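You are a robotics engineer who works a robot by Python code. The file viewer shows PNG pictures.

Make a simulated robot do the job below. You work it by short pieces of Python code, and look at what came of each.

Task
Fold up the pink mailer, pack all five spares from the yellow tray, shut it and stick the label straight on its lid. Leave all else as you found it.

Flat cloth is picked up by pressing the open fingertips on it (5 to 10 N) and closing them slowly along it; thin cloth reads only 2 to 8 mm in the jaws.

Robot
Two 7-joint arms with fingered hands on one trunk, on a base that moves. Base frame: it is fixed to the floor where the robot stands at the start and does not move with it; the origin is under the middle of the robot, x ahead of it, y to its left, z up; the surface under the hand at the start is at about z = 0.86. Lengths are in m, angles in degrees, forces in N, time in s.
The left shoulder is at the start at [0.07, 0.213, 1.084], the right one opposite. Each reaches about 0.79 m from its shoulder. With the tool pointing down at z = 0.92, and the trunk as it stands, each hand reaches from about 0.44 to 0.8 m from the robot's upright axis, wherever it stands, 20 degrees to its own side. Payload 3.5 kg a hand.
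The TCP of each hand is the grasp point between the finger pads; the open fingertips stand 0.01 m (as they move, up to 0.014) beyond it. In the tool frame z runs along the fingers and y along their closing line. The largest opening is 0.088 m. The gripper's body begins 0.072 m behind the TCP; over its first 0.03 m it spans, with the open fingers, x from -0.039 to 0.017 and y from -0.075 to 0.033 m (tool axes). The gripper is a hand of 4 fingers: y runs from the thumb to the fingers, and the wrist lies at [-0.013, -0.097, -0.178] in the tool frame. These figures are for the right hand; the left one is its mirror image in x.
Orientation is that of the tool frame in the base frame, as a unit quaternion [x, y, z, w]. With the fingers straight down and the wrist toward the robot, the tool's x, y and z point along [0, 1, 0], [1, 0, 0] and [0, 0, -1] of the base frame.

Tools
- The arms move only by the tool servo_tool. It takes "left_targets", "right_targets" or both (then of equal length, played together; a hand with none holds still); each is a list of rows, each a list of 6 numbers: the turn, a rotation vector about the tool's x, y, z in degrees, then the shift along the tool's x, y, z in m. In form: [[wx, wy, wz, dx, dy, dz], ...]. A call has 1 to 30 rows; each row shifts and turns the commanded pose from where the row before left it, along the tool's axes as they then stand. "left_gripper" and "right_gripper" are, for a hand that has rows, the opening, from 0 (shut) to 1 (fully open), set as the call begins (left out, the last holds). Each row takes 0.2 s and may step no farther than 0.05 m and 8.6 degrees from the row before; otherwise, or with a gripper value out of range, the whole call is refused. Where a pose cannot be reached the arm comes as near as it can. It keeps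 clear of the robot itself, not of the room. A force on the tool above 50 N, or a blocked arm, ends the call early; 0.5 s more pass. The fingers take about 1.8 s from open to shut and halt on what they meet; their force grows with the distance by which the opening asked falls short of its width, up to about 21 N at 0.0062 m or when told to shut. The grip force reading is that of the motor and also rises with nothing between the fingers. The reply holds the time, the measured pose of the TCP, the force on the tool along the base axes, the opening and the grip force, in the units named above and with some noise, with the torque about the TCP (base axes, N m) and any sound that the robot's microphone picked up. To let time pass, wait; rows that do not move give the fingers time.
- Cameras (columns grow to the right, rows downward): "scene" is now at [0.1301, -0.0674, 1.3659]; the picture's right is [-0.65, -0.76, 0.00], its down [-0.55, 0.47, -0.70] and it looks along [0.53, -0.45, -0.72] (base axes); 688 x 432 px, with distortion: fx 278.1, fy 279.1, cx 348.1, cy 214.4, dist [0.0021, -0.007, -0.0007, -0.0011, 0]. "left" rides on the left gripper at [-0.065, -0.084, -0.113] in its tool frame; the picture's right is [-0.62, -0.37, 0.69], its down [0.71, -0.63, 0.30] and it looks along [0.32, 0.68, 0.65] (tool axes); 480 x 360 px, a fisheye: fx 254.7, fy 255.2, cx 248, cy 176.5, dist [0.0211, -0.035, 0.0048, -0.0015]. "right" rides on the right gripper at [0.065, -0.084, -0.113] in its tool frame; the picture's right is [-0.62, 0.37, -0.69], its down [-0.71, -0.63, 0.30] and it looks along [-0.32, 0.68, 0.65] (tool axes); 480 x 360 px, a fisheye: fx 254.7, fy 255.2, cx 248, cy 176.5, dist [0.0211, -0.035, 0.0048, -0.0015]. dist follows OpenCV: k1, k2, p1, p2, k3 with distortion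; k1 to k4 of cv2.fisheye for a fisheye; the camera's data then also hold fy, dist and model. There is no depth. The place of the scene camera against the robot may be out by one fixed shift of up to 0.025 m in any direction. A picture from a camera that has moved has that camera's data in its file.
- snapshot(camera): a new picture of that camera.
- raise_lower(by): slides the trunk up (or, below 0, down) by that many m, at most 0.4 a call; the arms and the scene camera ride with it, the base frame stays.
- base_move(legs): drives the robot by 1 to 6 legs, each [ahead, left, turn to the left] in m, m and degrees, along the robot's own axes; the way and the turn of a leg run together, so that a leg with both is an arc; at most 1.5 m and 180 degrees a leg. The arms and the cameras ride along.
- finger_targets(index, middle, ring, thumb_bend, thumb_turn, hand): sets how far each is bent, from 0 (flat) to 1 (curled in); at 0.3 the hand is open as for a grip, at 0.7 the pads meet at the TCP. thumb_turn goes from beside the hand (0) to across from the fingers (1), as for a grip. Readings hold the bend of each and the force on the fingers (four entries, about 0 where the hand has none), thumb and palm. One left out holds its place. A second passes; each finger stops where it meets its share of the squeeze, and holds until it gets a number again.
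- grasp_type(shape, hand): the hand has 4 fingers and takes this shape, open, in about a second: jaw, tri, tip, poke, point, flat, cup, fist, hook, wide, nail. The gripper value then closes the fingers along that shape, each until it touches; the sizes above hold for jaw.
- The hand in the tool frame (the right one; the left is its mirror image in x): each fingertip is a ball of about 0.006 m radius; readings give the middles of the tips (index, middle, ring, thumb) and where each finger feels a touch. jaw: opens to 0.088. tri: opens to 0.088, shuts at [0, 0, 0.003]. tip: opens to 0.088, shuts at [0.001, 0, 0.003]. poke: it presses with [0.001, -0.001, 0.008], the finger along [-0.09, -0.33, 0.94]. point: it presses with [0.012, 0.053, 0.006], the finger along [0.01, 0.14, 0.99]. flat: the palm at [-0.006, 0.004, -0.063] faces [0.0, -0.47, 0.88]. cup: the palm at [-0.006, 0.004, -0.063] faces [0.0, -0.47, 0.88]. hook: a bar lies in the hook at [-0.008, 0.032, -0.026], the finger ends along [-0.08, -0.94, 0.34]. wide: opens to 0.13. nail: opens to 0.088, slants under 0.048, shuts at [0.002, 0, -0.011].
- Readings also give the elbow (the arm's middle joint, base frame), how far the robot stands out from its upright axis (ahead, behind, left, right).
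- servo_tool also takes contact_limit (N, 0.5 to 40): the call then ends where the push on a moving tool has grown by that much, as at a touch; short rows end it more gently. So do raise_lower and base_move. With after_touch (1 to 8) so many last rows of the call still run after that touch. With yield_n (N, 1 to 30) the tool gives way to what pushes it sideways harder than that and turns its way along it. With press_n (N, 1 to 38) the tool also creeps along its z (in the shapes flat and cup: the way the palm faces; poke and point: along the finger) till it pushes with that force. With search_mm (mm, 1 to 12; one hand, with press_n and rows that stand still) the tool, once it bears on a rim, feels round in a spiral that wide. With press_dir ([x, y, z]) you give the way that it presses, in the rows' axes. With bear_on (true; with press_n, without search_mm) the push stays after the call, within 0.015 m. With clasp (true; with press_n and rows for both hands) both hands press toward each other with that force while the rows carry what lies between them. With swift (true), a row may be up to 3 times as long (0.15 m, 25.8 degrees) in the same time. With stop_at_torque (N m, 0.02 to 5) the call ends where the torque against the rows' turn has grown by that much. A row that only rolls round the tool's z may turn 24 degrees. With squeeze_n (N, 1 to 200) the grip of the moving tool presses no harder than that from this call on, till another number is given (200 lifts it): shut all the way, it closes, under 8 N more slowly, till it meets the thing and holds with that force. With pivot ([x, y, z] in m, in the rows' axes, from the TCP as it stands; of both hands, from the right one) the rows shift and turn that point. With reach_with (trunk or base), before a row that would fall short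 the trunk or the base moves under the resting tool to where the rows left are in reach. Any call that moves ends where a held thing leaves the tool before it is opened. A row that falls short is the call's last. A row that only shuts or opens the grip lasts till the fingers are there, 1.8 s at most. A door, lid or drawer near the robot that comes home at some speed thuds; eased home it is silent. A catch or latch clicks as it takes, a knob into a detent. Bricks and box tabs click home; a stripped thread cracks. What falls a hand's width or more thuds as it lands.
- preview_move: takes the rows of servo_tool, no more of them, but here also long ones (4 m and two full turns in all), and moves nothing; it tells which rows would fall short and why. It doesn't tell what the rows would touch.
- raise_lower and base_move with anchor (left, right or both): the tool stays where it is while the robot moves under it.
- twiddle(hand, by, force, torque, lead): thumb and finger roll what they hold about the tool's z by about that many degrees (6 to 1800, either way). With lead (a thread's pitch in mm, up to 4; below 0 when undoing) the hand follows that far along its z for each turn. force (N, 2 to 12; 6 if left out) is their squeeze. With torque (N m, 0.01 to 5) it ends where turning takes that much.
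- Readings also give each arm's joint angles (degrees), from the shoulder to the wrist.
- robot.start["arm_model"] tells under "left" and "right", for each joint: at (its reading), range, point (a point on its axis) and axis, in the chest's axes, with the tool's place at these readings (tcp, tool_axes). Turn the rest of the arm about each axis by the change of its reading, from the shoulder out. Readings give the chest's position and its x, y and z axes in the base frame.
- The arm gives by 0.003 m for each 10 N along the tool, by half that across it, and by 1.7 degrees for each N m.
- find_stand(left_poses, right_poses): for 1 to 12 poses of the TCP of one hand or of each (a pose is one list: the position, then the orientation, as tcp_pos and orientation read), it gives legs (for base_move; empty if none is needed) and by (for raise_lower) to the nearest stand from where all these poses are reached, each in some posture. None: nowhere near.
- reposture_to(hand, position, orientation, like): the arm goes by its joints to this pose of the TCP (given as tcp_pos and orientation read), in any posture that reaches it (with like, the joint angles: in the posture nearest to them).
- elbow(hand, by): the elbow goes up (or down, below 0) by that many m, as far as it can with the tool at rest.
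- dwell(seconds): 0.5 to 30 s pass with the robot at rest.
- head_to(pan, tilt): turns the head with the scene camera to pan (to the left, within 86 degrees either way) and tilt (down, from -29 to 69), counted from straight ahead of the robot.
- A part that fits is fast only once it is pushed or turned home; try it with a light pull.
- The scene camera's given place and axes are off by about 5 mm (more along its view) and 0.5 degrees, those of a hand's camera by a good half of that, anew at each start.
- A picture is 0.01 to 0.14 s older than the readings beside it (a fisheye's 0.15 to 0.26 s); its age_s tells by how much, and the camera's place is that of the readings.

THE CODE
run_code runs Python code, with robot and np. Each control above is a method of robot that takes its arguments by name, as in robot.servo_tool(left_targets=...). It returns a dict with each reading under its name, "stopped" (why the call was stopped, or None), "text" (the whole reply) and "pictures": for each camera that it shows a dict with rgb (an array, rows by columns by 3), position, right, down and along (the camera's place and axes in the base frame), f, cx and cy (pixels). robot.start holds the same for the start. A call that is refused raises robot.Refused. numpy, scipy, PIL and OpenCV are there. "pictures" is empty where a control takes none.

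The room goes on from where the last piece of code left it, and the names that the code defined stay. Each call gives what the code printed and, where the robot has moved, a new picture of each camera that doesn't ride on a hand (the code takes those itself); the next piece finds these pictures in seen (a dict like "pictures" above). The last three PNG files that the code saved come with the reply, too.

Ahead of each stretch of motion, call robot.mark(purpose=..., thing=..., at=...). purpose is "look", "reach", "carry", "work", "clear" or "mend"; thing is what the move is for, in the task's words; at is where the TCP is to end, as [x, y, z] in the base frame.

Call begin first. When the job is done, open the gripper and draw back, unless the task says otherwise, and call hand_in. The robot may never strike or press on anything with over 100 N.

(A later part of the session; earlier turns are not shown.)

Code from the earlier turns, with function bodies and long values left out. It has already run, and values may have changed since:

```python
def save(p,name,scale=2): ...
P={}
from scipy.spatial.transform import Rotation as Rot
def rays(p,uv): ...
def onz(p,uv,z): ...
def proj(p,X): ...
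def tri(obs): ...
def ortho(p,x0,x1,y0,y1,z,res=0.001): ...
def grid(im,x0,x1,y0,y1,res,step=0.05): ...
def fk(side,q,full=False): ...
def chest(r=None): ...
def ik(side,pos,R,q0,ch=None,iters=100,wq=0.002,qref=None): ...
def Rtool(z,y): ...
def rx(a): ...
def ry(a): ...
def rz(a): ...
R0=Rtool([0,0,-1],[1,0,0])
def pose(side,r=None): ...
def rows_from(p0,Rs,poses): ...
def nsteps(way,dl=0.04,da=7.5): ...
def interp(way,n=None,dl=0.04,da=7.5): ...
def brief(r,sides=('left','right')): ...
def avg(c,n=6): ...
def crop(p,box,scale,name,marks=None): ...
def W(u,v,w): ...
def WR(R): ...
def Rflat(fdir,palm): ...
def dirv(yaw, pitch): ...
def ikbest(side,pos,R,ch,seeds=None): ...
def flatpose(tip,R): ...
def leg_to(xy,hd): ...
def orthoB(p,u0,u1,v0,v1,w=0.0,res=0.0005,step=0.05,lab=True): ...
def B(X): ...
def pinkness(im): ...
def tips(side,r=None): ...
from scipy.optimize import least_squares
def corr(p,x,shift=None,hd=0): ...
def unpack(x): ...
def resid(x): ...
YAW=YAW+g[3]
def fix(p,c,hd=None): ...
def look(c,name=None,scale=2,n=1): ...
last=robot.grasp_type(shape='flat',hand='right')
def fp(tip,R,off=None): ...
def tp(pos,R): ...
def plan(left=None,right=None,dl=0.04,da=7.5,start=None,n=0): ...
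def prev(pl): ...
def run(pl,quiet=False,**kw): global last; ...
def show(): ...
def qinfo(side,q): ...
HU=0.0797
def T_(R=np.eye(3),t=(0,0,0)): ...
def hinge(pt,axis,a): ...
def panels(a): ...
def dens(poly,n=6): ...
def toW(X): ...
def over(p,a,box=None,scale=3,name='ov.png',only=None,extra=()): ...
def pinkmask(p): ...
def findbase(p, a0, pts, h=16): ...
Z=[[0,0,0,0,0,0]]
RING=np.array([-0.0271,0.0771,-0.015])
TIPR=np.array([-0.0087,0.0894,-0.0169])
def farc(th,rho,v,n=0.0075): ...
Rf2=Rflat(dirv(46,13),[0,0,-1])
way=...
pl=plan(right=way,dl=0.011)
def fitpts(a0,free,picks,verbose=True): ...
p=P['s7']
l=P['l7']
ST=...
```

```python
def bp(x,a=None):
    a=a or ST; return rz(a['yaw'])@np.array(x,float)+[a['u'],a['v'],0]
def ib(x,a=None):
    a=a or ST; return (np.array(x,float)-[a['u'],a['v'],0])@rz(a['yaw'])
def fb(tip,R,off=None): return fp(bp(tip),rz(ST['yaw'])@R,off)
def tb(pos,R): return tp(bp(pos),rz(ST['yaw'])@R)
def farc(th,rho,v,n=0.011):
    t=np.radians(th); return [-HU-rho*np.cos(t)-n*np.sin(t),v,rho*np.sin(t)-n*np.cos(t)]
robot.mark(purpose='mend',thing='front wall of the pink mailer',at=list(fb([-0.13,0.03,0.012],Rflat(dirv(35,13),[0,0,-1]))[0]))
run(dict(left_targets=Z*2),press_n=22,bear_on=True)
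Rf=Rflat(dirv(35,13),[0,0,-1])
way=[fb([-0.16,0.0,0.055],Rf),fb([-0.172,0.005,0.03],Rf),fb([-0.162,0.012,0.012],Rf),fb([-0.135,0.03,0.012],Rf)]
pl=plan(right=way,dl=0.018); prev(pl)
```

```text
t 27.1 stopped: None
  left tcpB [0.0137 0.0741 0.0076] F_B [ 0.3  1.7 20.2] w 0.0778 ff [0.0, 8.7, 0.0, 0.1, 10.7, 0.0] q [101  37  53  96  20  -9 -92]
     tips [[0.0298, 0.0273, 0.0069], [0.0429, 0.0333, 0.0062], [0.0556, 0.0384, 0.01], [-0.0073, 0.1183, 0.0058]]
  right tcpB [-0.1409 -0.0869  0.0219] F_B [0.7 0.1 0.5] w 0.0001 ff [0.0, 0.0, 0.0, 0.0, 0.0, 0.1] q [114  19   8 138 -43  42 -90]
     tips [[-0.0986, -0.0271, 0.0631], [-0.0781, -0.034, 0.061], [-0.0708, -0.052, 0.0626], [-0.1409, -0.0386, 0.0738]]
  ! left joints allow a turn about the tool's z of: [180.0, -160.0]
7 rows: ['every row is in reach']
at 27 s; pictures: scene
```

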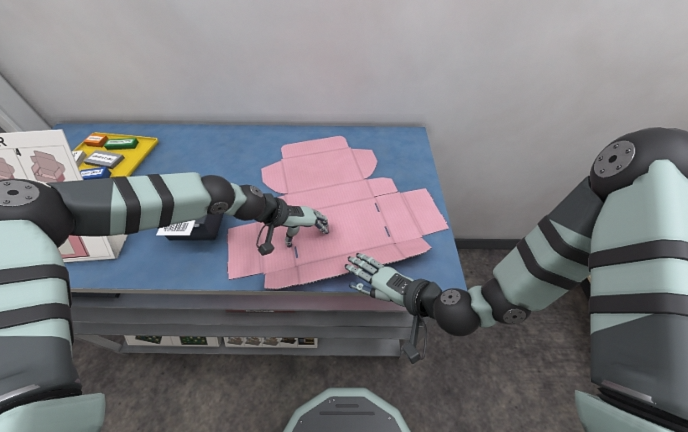

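```python
way=[fb([-0.165,0.0,0.056],Rf),fb([-0.176,0.004,0.035],Rf),fb([-0.168,0.01,0.012],Rf),fb([-0.135,0.03,0.011],Rf)]+[fb(farc(th,0.052,0.032),Rf) for th in (30,42,55,68,80)]
pl=plan(right=way,dl=0.012); prev(pl)
robot.mark(purpose='work',thing='fold up the front wall of the pink mailer',at=list(way[-1][0]))
run(pl); print(last['right_bend'],ib(B(tips('right'))))
p=look('scene','s8'); over(p,dict(ST,front=80),(215,125,465,330),5,'ov.png',extra=[[t] for t in tips('right')])
```

```text
15 rows: ['every row is in reach']
t 33.1 stopped: None
  left tcpB [0.0142 0.0725 0.0096] F_B [-1.1  1.7 22.4] w 0.0799 ff [0.0, 10.8, 0.0, 0.0, 10.8, 0.0] q [101  37  53  95  20  -9 -92]
     tips [[0.0305, 0.0258, 0.0088], [0.0449, 0.0312, 0.0087], [0.0563, 0.037, 0.0118], [-0.0055, 0.1157, 0.0074]]
  right tcpB [-0.1214 -0.061   0.0072] F_B [-4.3 -2.2 -4.5] w 0.0001 ff [0.0, 1.3, 4.5, 0.0, 0.0, 0.0] q [112  16  14 131 -34  39 -81]
     tips [[-0.0826, 0.0013, 0.0483], [-0.0621, -0.0055, 0.0444], [-0.0564, -0.0246, 0.0404], [-0.1241, -0.0127, 0.059]]
  ! right joints allow a turn about the tool's z of: [20.0, -120.0]
[0.0, 0.01, 0.05, 0.7, 0.0] [[-0.1225  0.0415  0.0483]
 [-0.1044  0.0297  0.0444]
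 [-0.1038  0.0098  0.0404]
 [-0.1662  0.0385  0.059 ]]
at 34 s; pictures: scene, s8.png, ov.png
```

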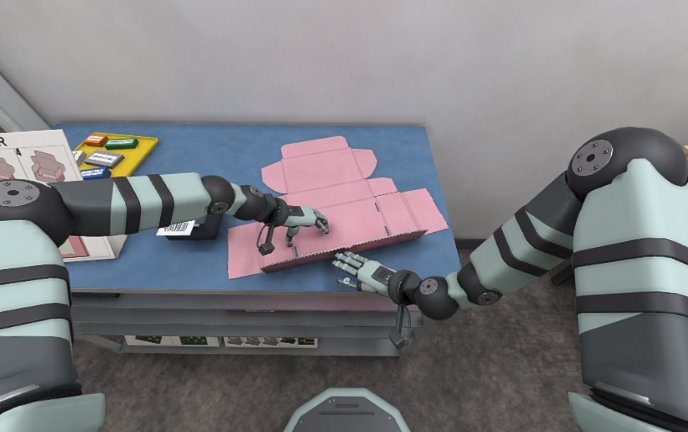

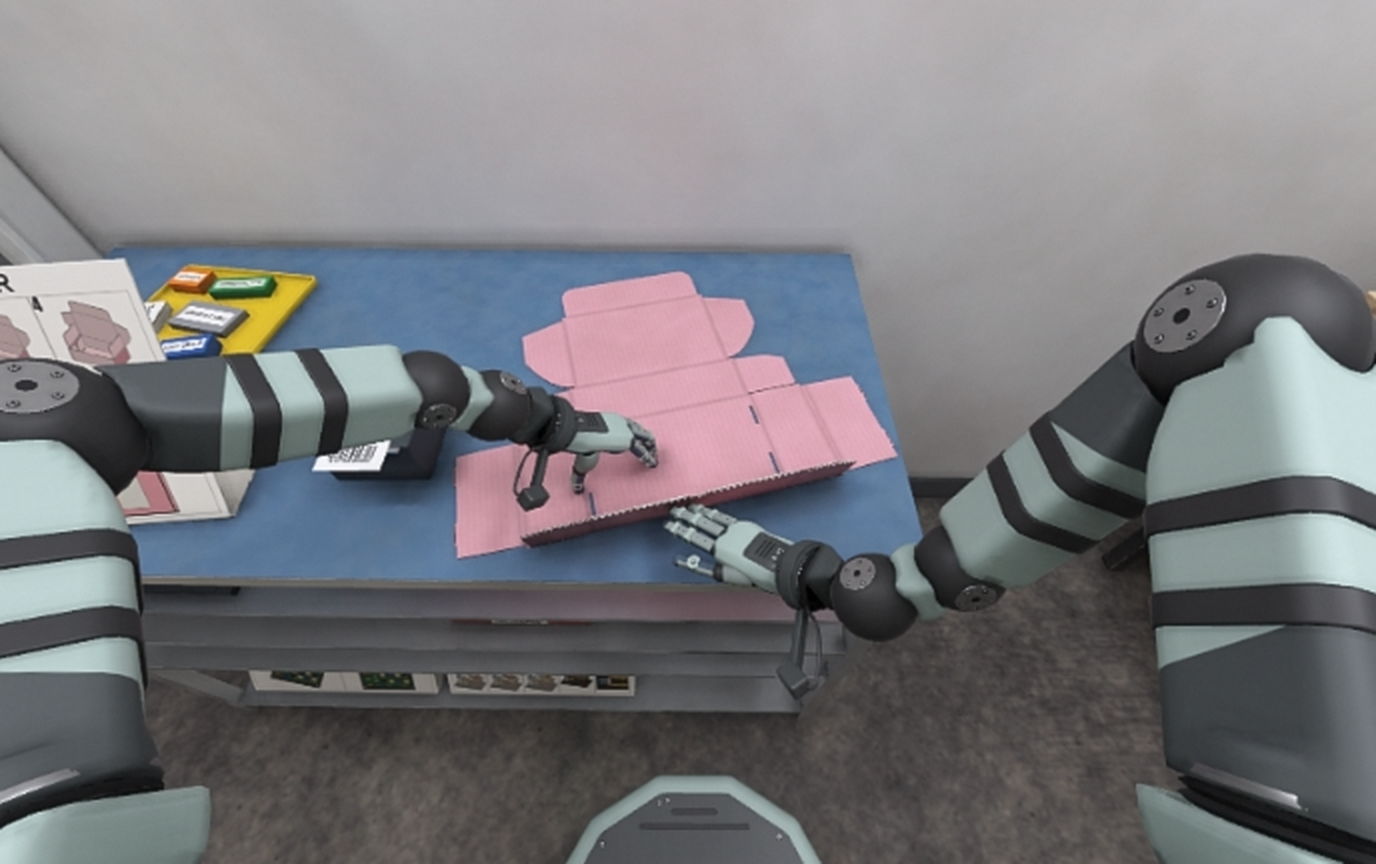

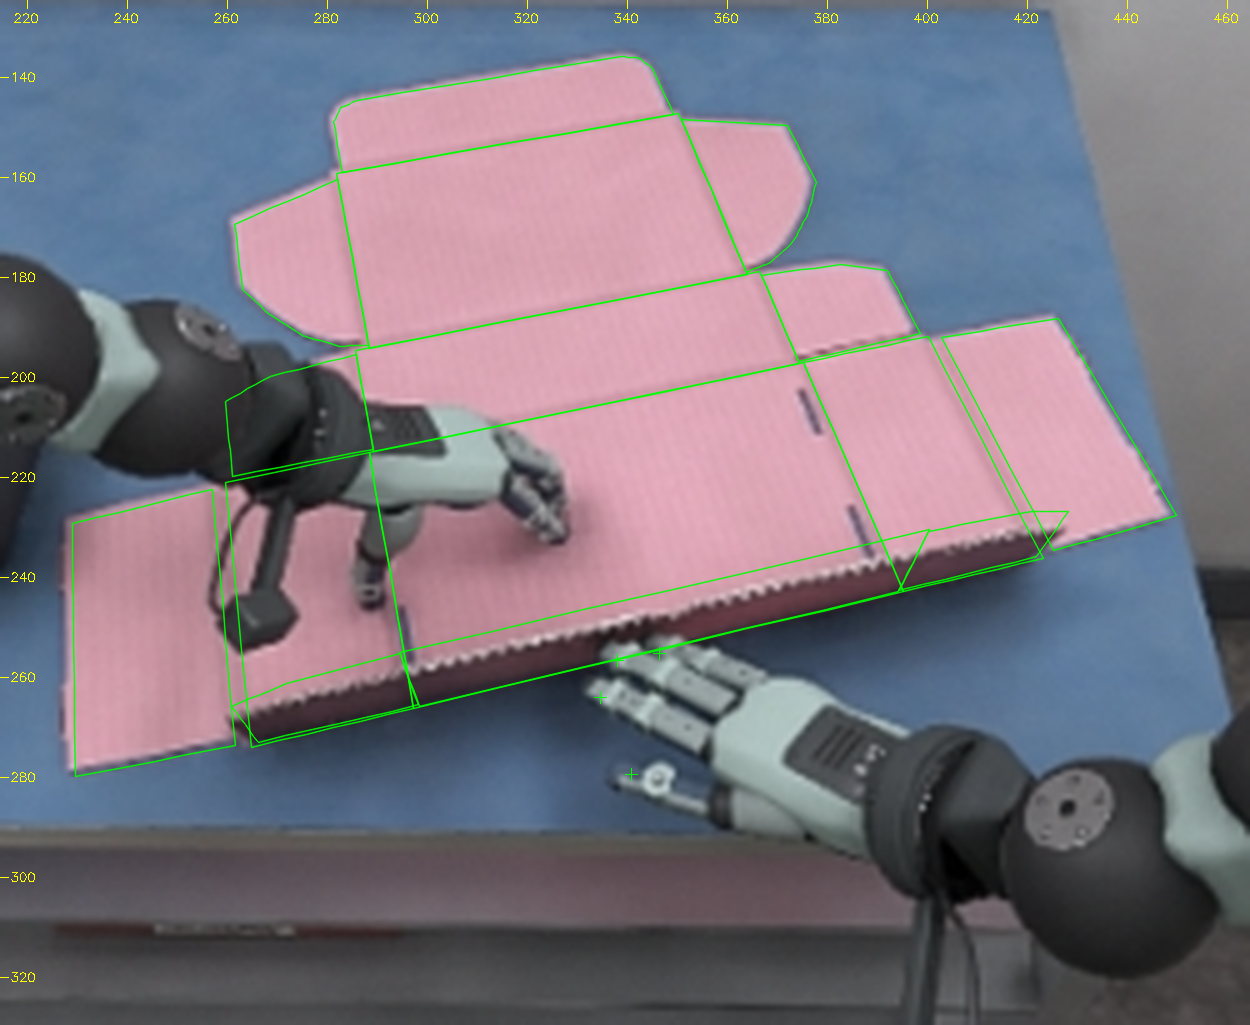

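```python
def Rfp(p_): return Rflat(dirv(35,p_),[0,0,-1])
way=[fb(farc(th,0.054,0.032,0.009),Rfp(pt)) for th,pt in ((90,16),(100,20),(110,24),(120,28))]
pl=plan(right=way,dl=0.009); prev(pl)
run(pl); print(last['right_bend'],ib(B(tips('right'))))
p=look('scene','s9'); over(p,dict(ST,front=117),(215,180,465,330),5,'ov.png',extra=[[t] for t in tips('right')])
p=look('left'); over(p,dict(ST,front=117),None,2,'ov2.png')
```

```text
6 rows: ['every row is in reach']
t 37.4 stopped: None
  left tcpB [0.0148 0.0733 0.0075] F_B [-1.7  1.9 22.2] w 0.0783 ff [0.0, 10.6, 0.0, 0.0, 10.5, 0.1] q [101  37  53  95  20  -8 -92]
     tips [[0.0312, 0.0266, 0.0067], [0.0445, 0.0307, 0.0059], [0.0569, 0.0378, 0.0097], [-0.006, 0.1162, 0.007]]
  right tcpB [-0.0819 -0.0518  0.0375] F_B [-4.4 -1.1  0. ] w 0.0001 ff [0.0, 0.1, 3.2, 0.0, 0.0, 0.0] q [129   2  20 122  -9  20 -45]
     tips [[-0.0385, 0.0168, 0.0594], [-0.0176, 0.01, 0.0554], [-0.0086, -0.0058, 0.0581], [-0.0776, 0.0056, 0.0789]]
  ! right joints allow a turn about the tool's z of: [40.0, -140.0]
[0.0, 0.0, 0.0, 0.7, 0.0] [[-0.0759  0.0453  0.0594]
 [-0.0574  0.0334  0.0554]
 [-0.0527  0.0158  0.0581]
 [-0.1165  0.0444  0.0789]]
at 39 s; pictures: scene, s9.png, ov.png, ov2.png
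```

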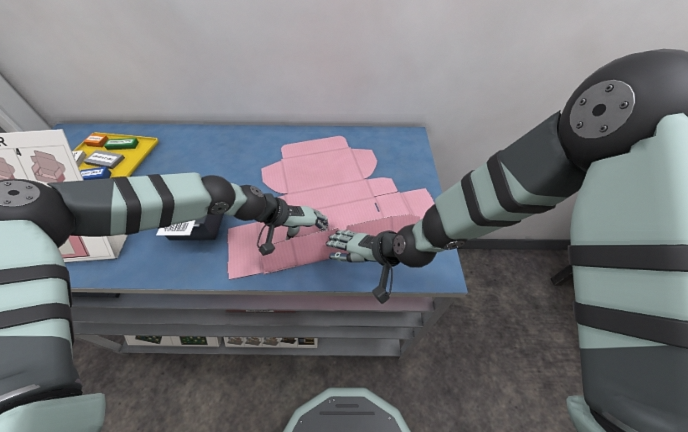

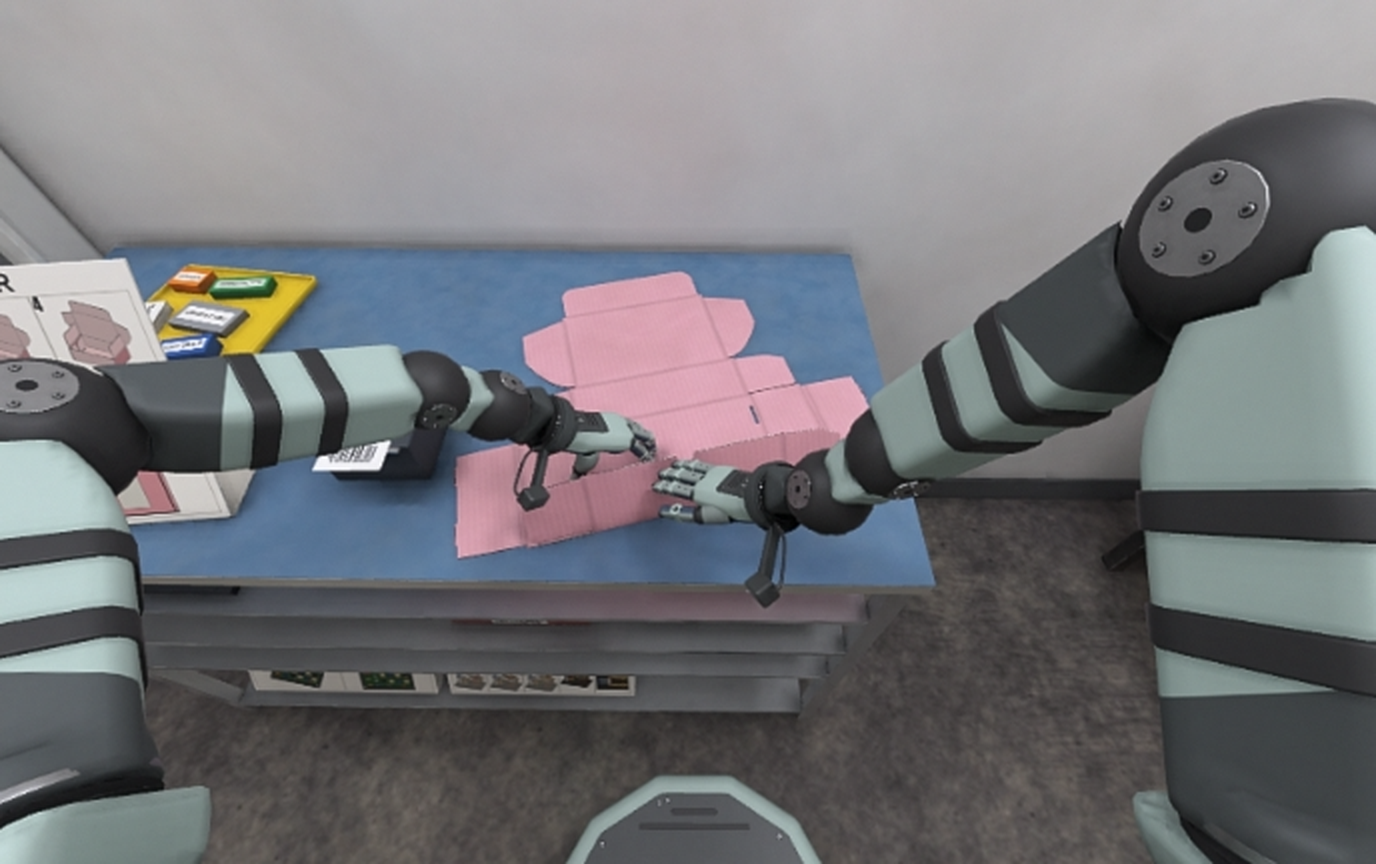

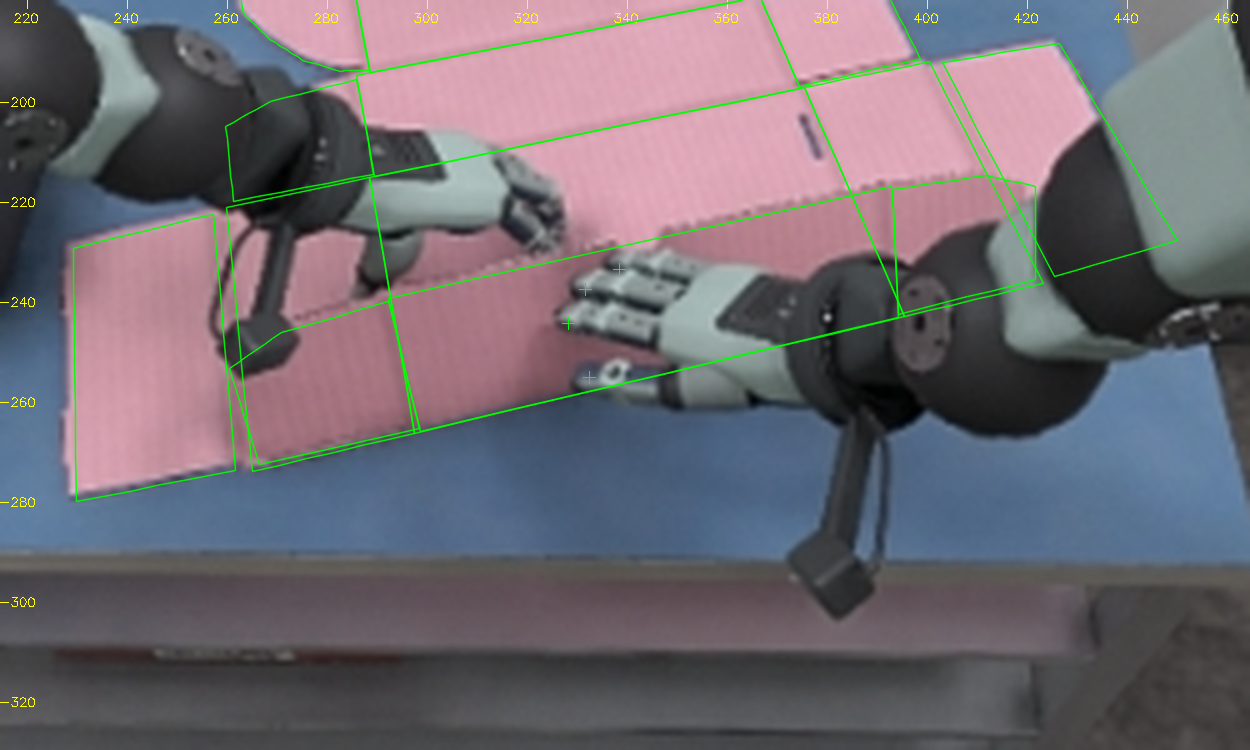

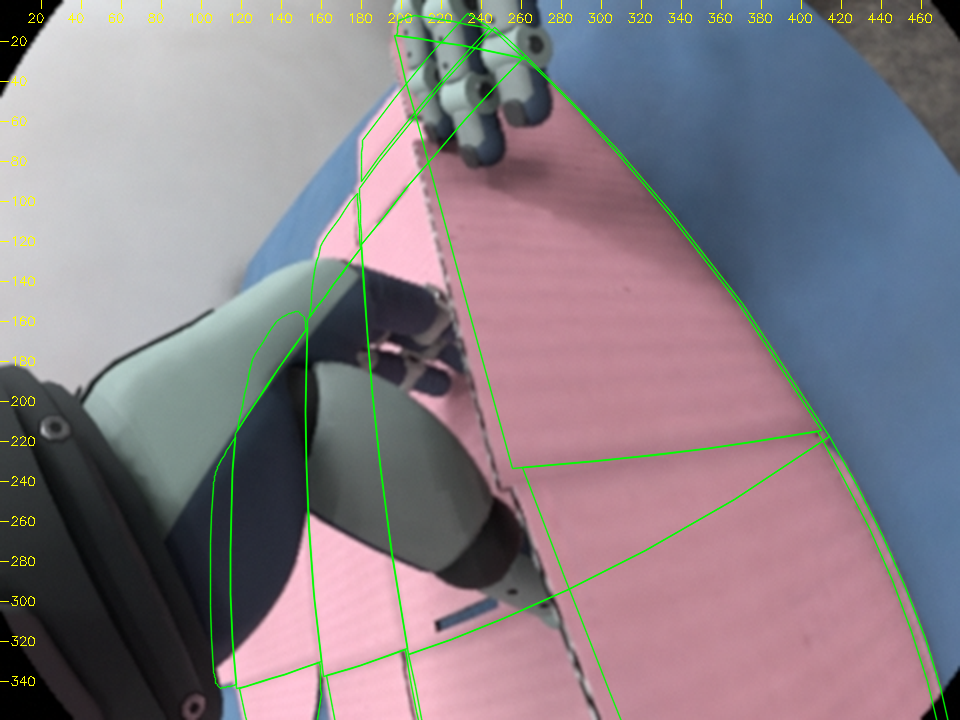

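```python
way=[fb(farc(th,0.056,0.03,0.010),Rfp(pt)) for th,pt in ((105,26),(90,24))]+[fb([-0.118,0.02,0.055],Rfp(22))]
robot.mark(purpose='clear',thing='front wall of the pink mailer',at=list(way[-1][0]))
run(plan(right=way,dl=0.014))
p=look('scene','s10'); l=look('left','l10')
over(p,dict(ST,front=90),(215,180,465,330),5,'ov.png'); over(l,dict(ST,front=90),None,2,'ov2.png')
```

```text
t 41.7 stopped: None
  left tcpB [0.0163 0.072  0.0066] F_B [-2.   0.7 20.7] w 0.0798 ff [0.1, 10.6, 0.0, 0.1, 10.6, 0.0] q [101  37  53  96  20  -8 -92]
     tips [[0.0327, 0.0253, 0.0059], [0.046, 0.0304, 0.0057], [0.0584, 0.0365, 0.0089], [-0.0046, 0.116, 0.0046]]
  right tcpB [-0.1343 -0.0786  0.0279] F_B [-0.3  0.1  0.2] w 0.0001 ff [0.0, 0.1, 0.0, 0.0, 0.0, 0.1] q [125  10  15 135 -19  34 -61]
     tips [[-0.0915, -0.0123, 0.0569], [-0.0704, -0.019, 0.0535], [-0.0644, -0.0387, 0.0494], [-0.1316, -0.0244, 0.0735]]
  ! right joints allow a turn about the tool's z of: [10.0, -130.0]
at 43 s; pictures: scene, l10.png, ov.png, ov2.png
```

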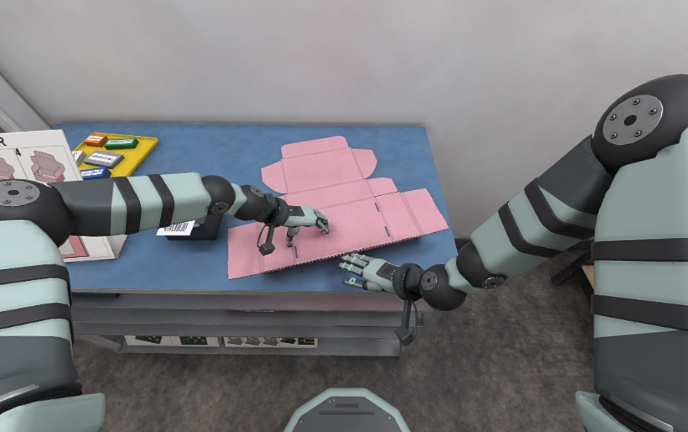

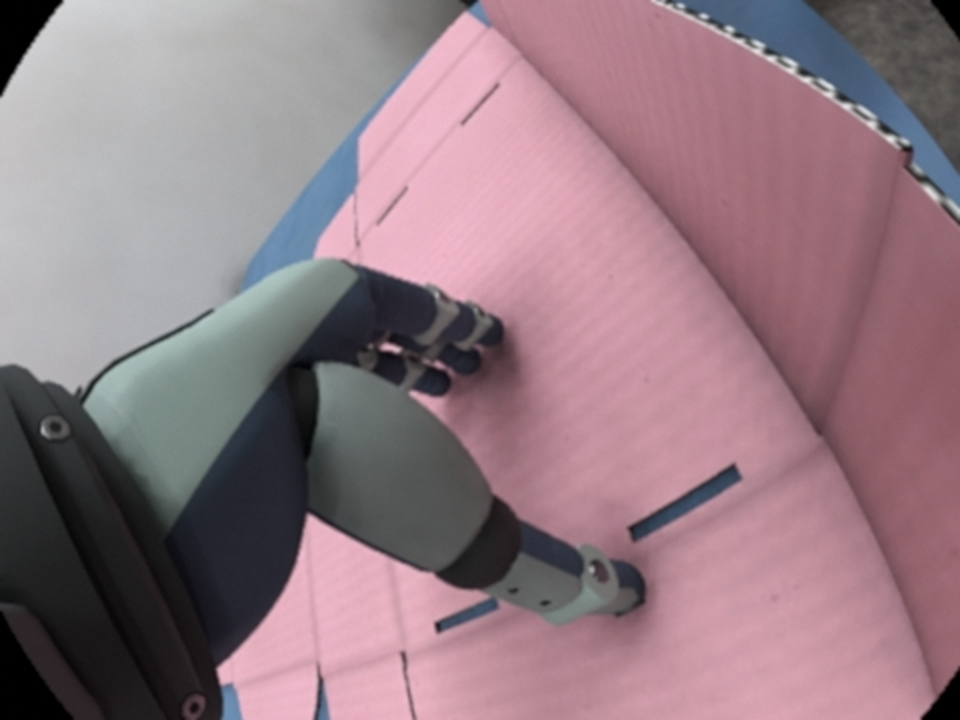

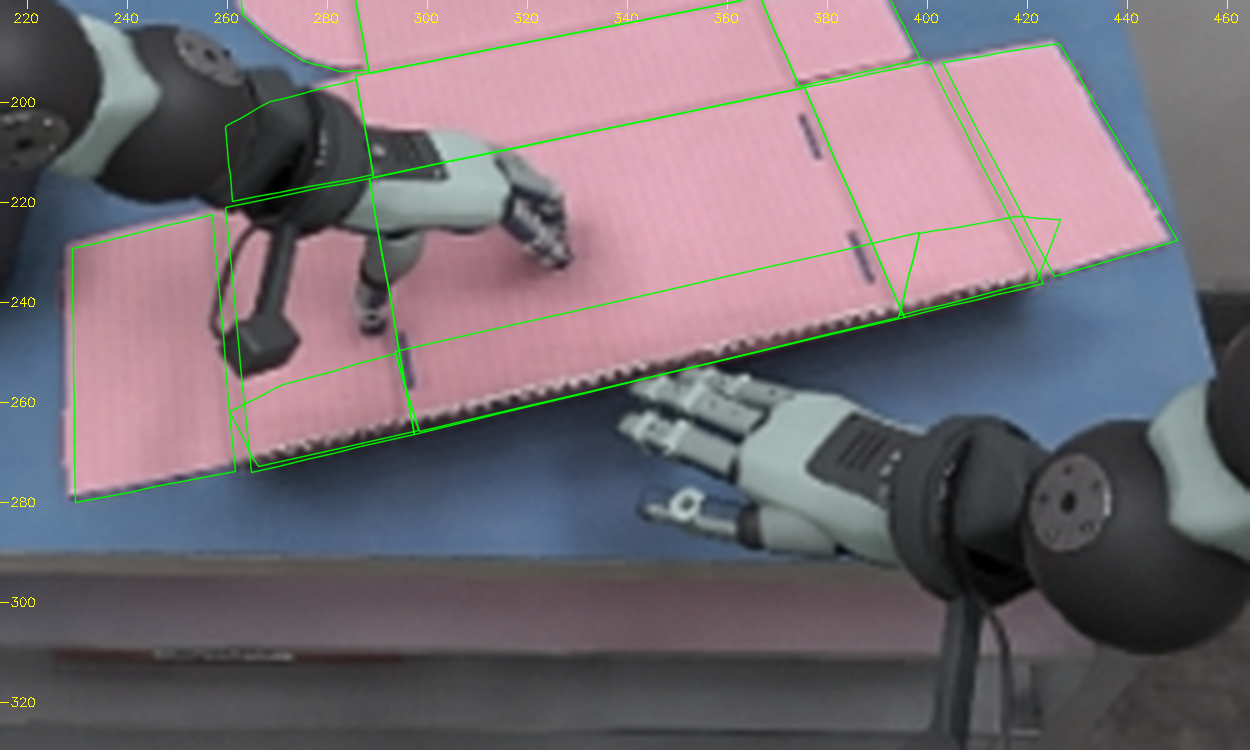

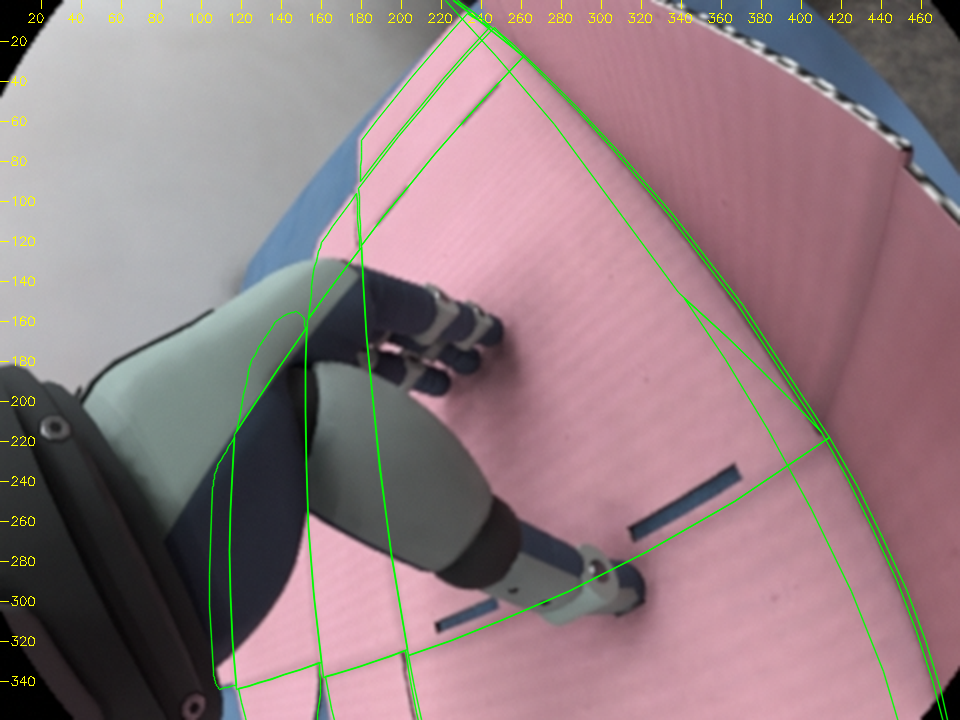

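```python
ST=fitpts(dict(ST,front=61),['front'],[(P['l10'],'front',2,(908/2,152/2))])
Rh2=rz(-90)@R0@rx(-1.2)
print(np.degrees(Rot.from_matrix((WR(rz(-65)@R0)).T@pose('left')[1]).as_rotvec()), ib(B(pose('left')[0])))
cur=ib(B(pose('left')[0]))
way=[(pose('left')[0]+[0,0,0.012],pose('left')[1]),tb([0.034,0.068,0.02],Rh2),tb([0.036,0.068,0.0095],Rh2)]
robot.mark(purpose='reach',thing='hold the base of the pink mailer down',at=list(way[-1][0]))
run(plan(left=way,dl=0.012),quiet=True)
run(dict(left_targets=Z*3),press_n=22,bear_on=True); print(last['left_bend'])
p=look('scene'); over(p,ST,(215,180,465,330),5,'ov.png')
```

```text
{'u': 0.0464, 'v': -0.0077, 'yaw': 14.7363, 'front': 64.1567} res [-0.4, -6.8]
[-1.6533  0.4077 -0.2168] [-0.0088  0.0847  0.0066]
t 46.1 stopped: None
  left tcpB [0.0609 0.0686 0.0077] F_B [-6.4  3.6 22.9] w 0.0881 ff [0.0, 16.0, 0.0, 0.0, 6.8, 0.0] q [  98   28   51   75   17  -28 -100]
     tips [[0.0683, 0.0196, 0.0076], [0.082, 0.0222, 0.0074], [0.0957, 0.0258, 0.0104], [0.0472, 0.117, 0.0048]]
  right tcpB [-0.1352 -0.079   0.0282] F_B [-0.9 -0.4 -0.7] w 0.0001 ff [0.0, 0.2, 0.8, 0.0, 0.0, 0.0] q [125  11  15 135 -19  34 -62]
     tips [[-0.0925, -0.0127, 0.0573], [-0.0715, -0.0194, 0.054], [-0.0621, -0.0364, 0.0563], [-0.1327, -0.0247, 0.0738]]
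  ! left joints allow a turn about the tool's z of: [60.0, -150.0]
[0.3, 0.3, 0.3, 0.29, 0.97]
at 46 s; pictures: scene, ov.png
```

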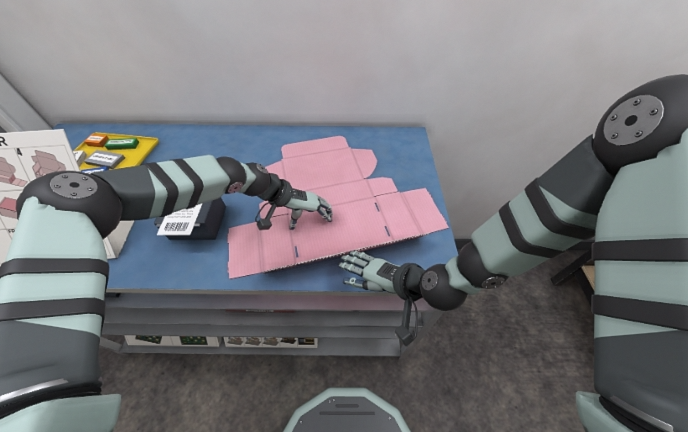

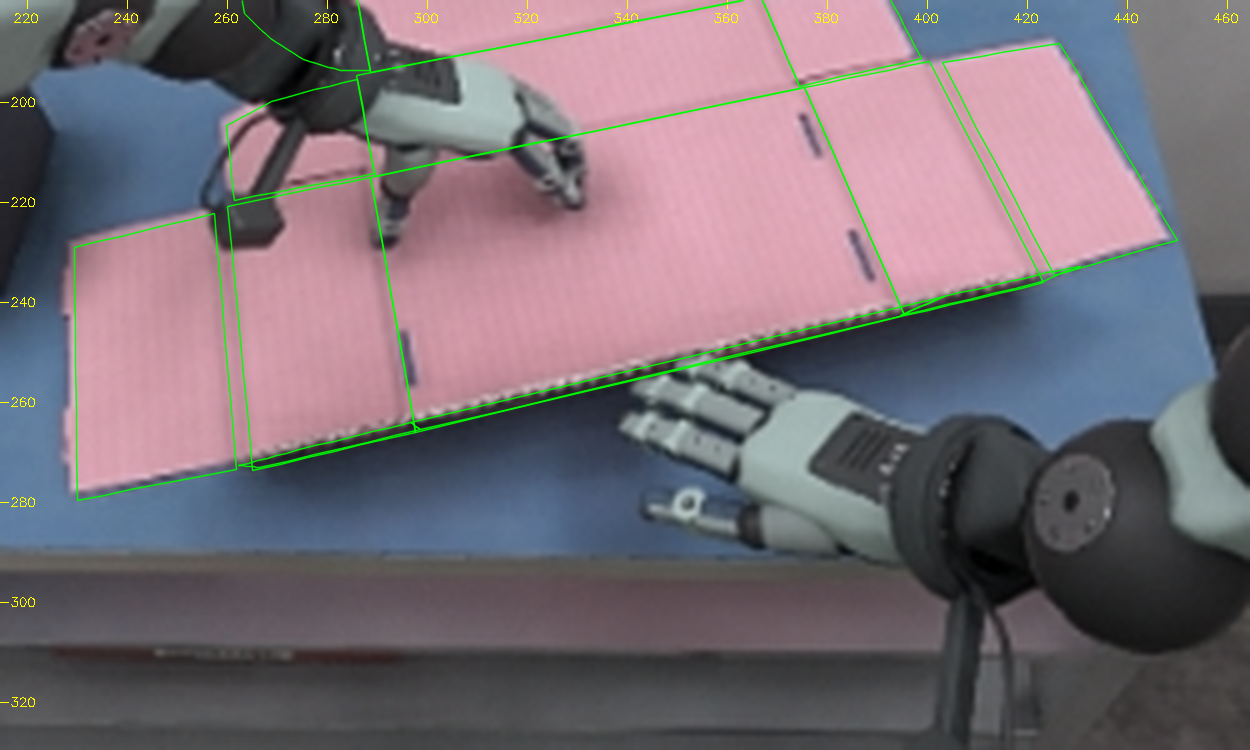

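```python
way=[fb(farc(th,rho,0.022,0.009),Rfp(pt)) for th,rho,pt in ((75,.053,22),(90,.053,24),(105,.053,27),(120,.053,31),(135,.053,35),(148,.053,39),(160,.053,42))]
pl=plan(right=way,dl=0.012); prev(pl)
robot.mark(purpose='work',thing='set the front crease of the pink mailer',at=list(way[-1][0]))
run(pl); print(ib(B(tips('right'))))
for i in range(3):
    last=robot.dwell(seconds=1.5); print(last['time'],np.array(last['right_mean force'])@rz(YAW+ST['yaw']),last['right_finger forces'])
p=look('scene'); l=look('left','l11')
over(p,dict(ST,front=158),(215,180,465,330),5,'ov.png'); over(l,dict(ST,front=158),None,2,'ov2.png')
```

```text
8 rows: ['every row is in reach']
t 48.3 stopped: None
  left tcpB [0.0603 0.068  0.0076] F_B [-3.7  4.3 19.9] w 0.0878 ff [0.0, 15.6, 0.1, 0.0, 5.5, 0.1] q [  98   28   51   74   17  -28 -100]
     tips [[0.0676, 0.019, 0.0073], [0.0825, 0.0204, 0.0064], [0.095, 0.0252, 0.0102], [0.0483, 0.1167, 0.0048]]
  right tcpB [-0.059  -0.0595  0.041 ] F_B [-11.5  -9.9  15.1] w 0.0001 ff [0.0, 12.7, 8.0, 0.1, 0.0, 0.0] q [130  -4  21 110  -2   0 -36]
     tips [[-0.0134, 0.011, 0.0458], [0.0036, 0.0043, 0.0388], [0.0104, -0.0165, 0.04], [-0.0493, 0.0035, 0.072]]
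  ! right joints allow a turn about the tool's z of: [30.0, -160.0]
[[-0.0531  0.0333  0.0458]
 [-0.0384  0.0225  0.0388]
 [-0.0371  0.0007  0.04  ]
 [-0.0897  0.0352  0.072 ]]
49.8 [-13.2975  -4.8704  14.4   ] [0.0, 18.2, 0.0, 0.0, 0.1, 0.0]
51.4 [-13.1832  -3.8328  12.74  ] [0.0, 15.2, 0.0, 0.0, 0.0, 0.1]
53.1 [-12.6787  -3.6446  12.8   ] [0.1, 18.3, 0.0, 0.1, 0.1, 0.1]
at 54 s; pictures: scene, l11.png, ov.png, ov2.png
```

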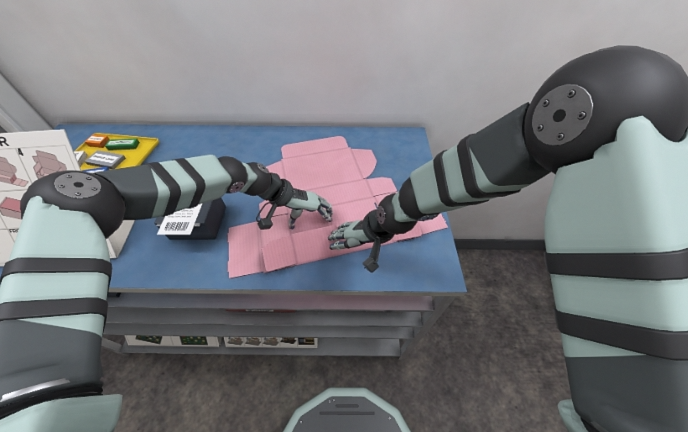

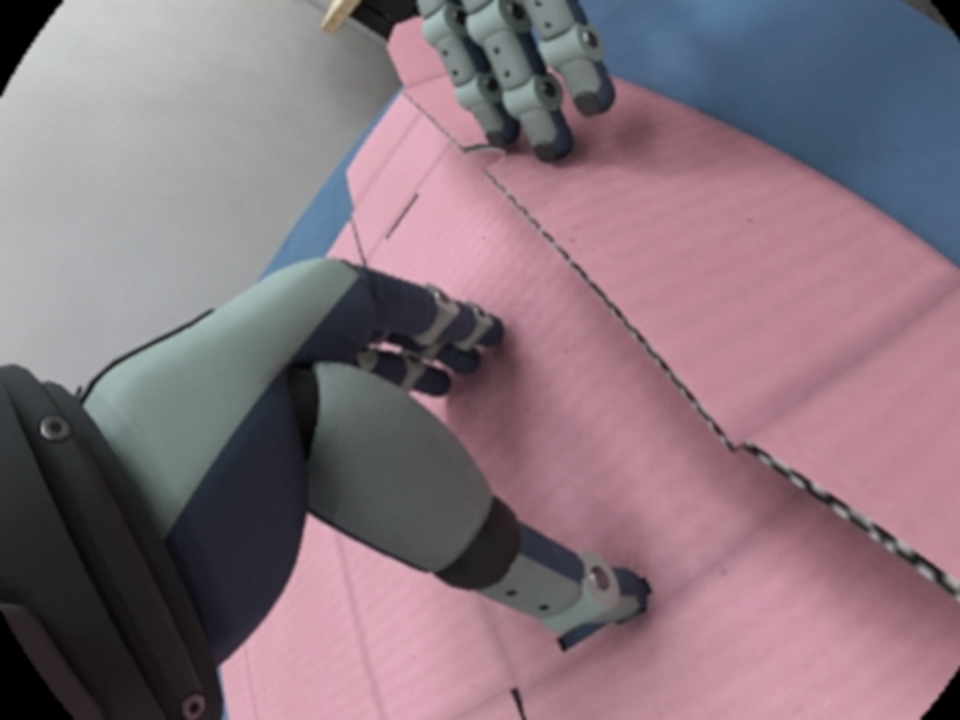

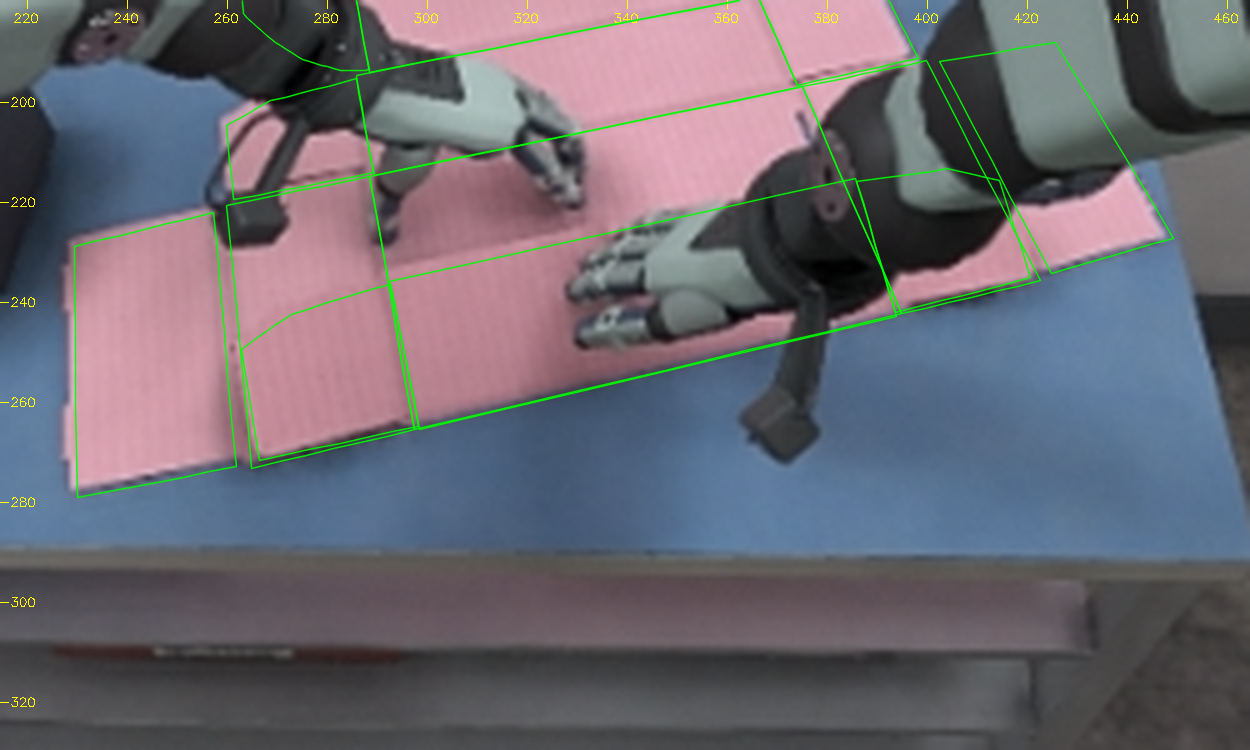

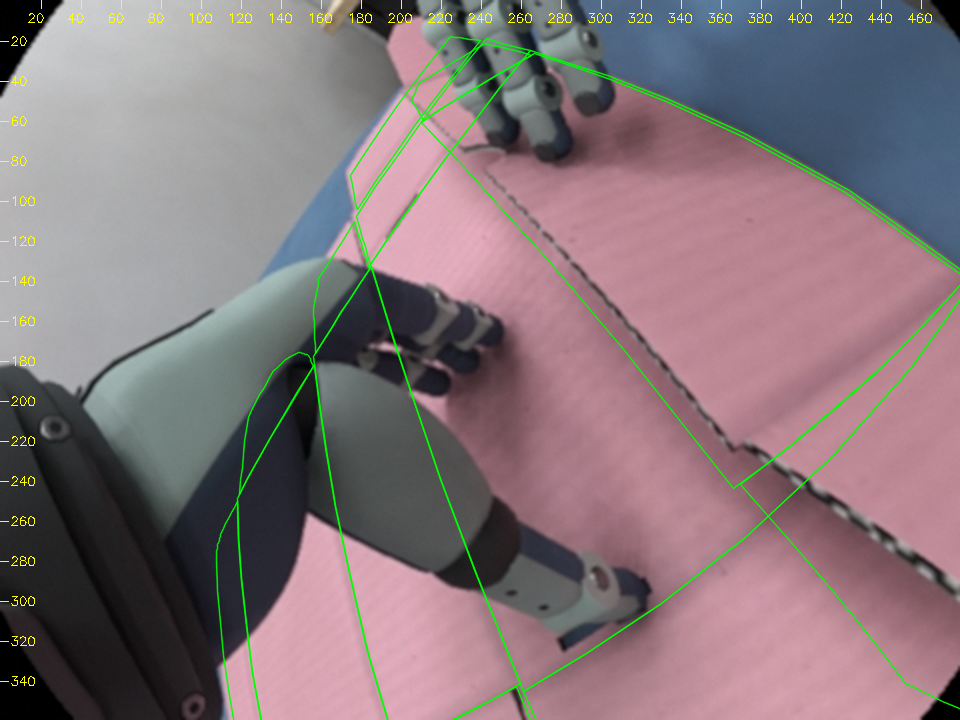

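```python
way=[fb(farc(th,rho,0.018,0.011),Rfp(pt)) for th,rho,pt in ((135,.057,40),(115,.058,36),(95,.06,33))]+[fb([-0.125,0.0,0.068],Rfp(30))]
robot.mark(purpose='clear',thing='front wall of the pink mailer',at=list(way[-1][0]))
run(plan(right=way,dl=0.016))
p=look('scene','s12'); l=look('left','l12')
over(p,dict(ST,front=80),(215,180,465,330),5,'ov.png'); over(l,dict(ST,front=80),None,2,'ov2.png')
```

```text
t 56.0 stopped: None
  left tcpB [0.061  0.0658 0.0076] F_B [-4.4  0.5 22.5] w 0.0799 ff [0.1, 13.0, 0.1, 0.0, 9.2, 0.1] q [  98   27   51   75   17  -28 -100]
     tips [[0.0682, 0.0168, 0.0072], [0.0821, 0.0193, 0.0062], [0.0956, 0.023, 0.01], [0.0484, 0.1151, 0.0048]]
  right tcpB [-0.136  -0.1028  0.0523] F_B [-0.3 -0.3  0. ] w 0.0001 ff [0.1, 0.1, 0.1, 0.0, 0.1, 0.0] q [136   7  16 135  -8  20 -47]
     tips [[-0.0905, -0.0339, 0.0679], [-0.0703, -0.0413, 0.0634], [-0.0609, -0.0577, 0.0663], [-0.1285, -0.0434, 0.0902]]
  ! right joints allow a turn about the tool's z of: [30.0, -130.0]
at 57 s; pictures: scene, l12.png, ov.png, ov2.png
```

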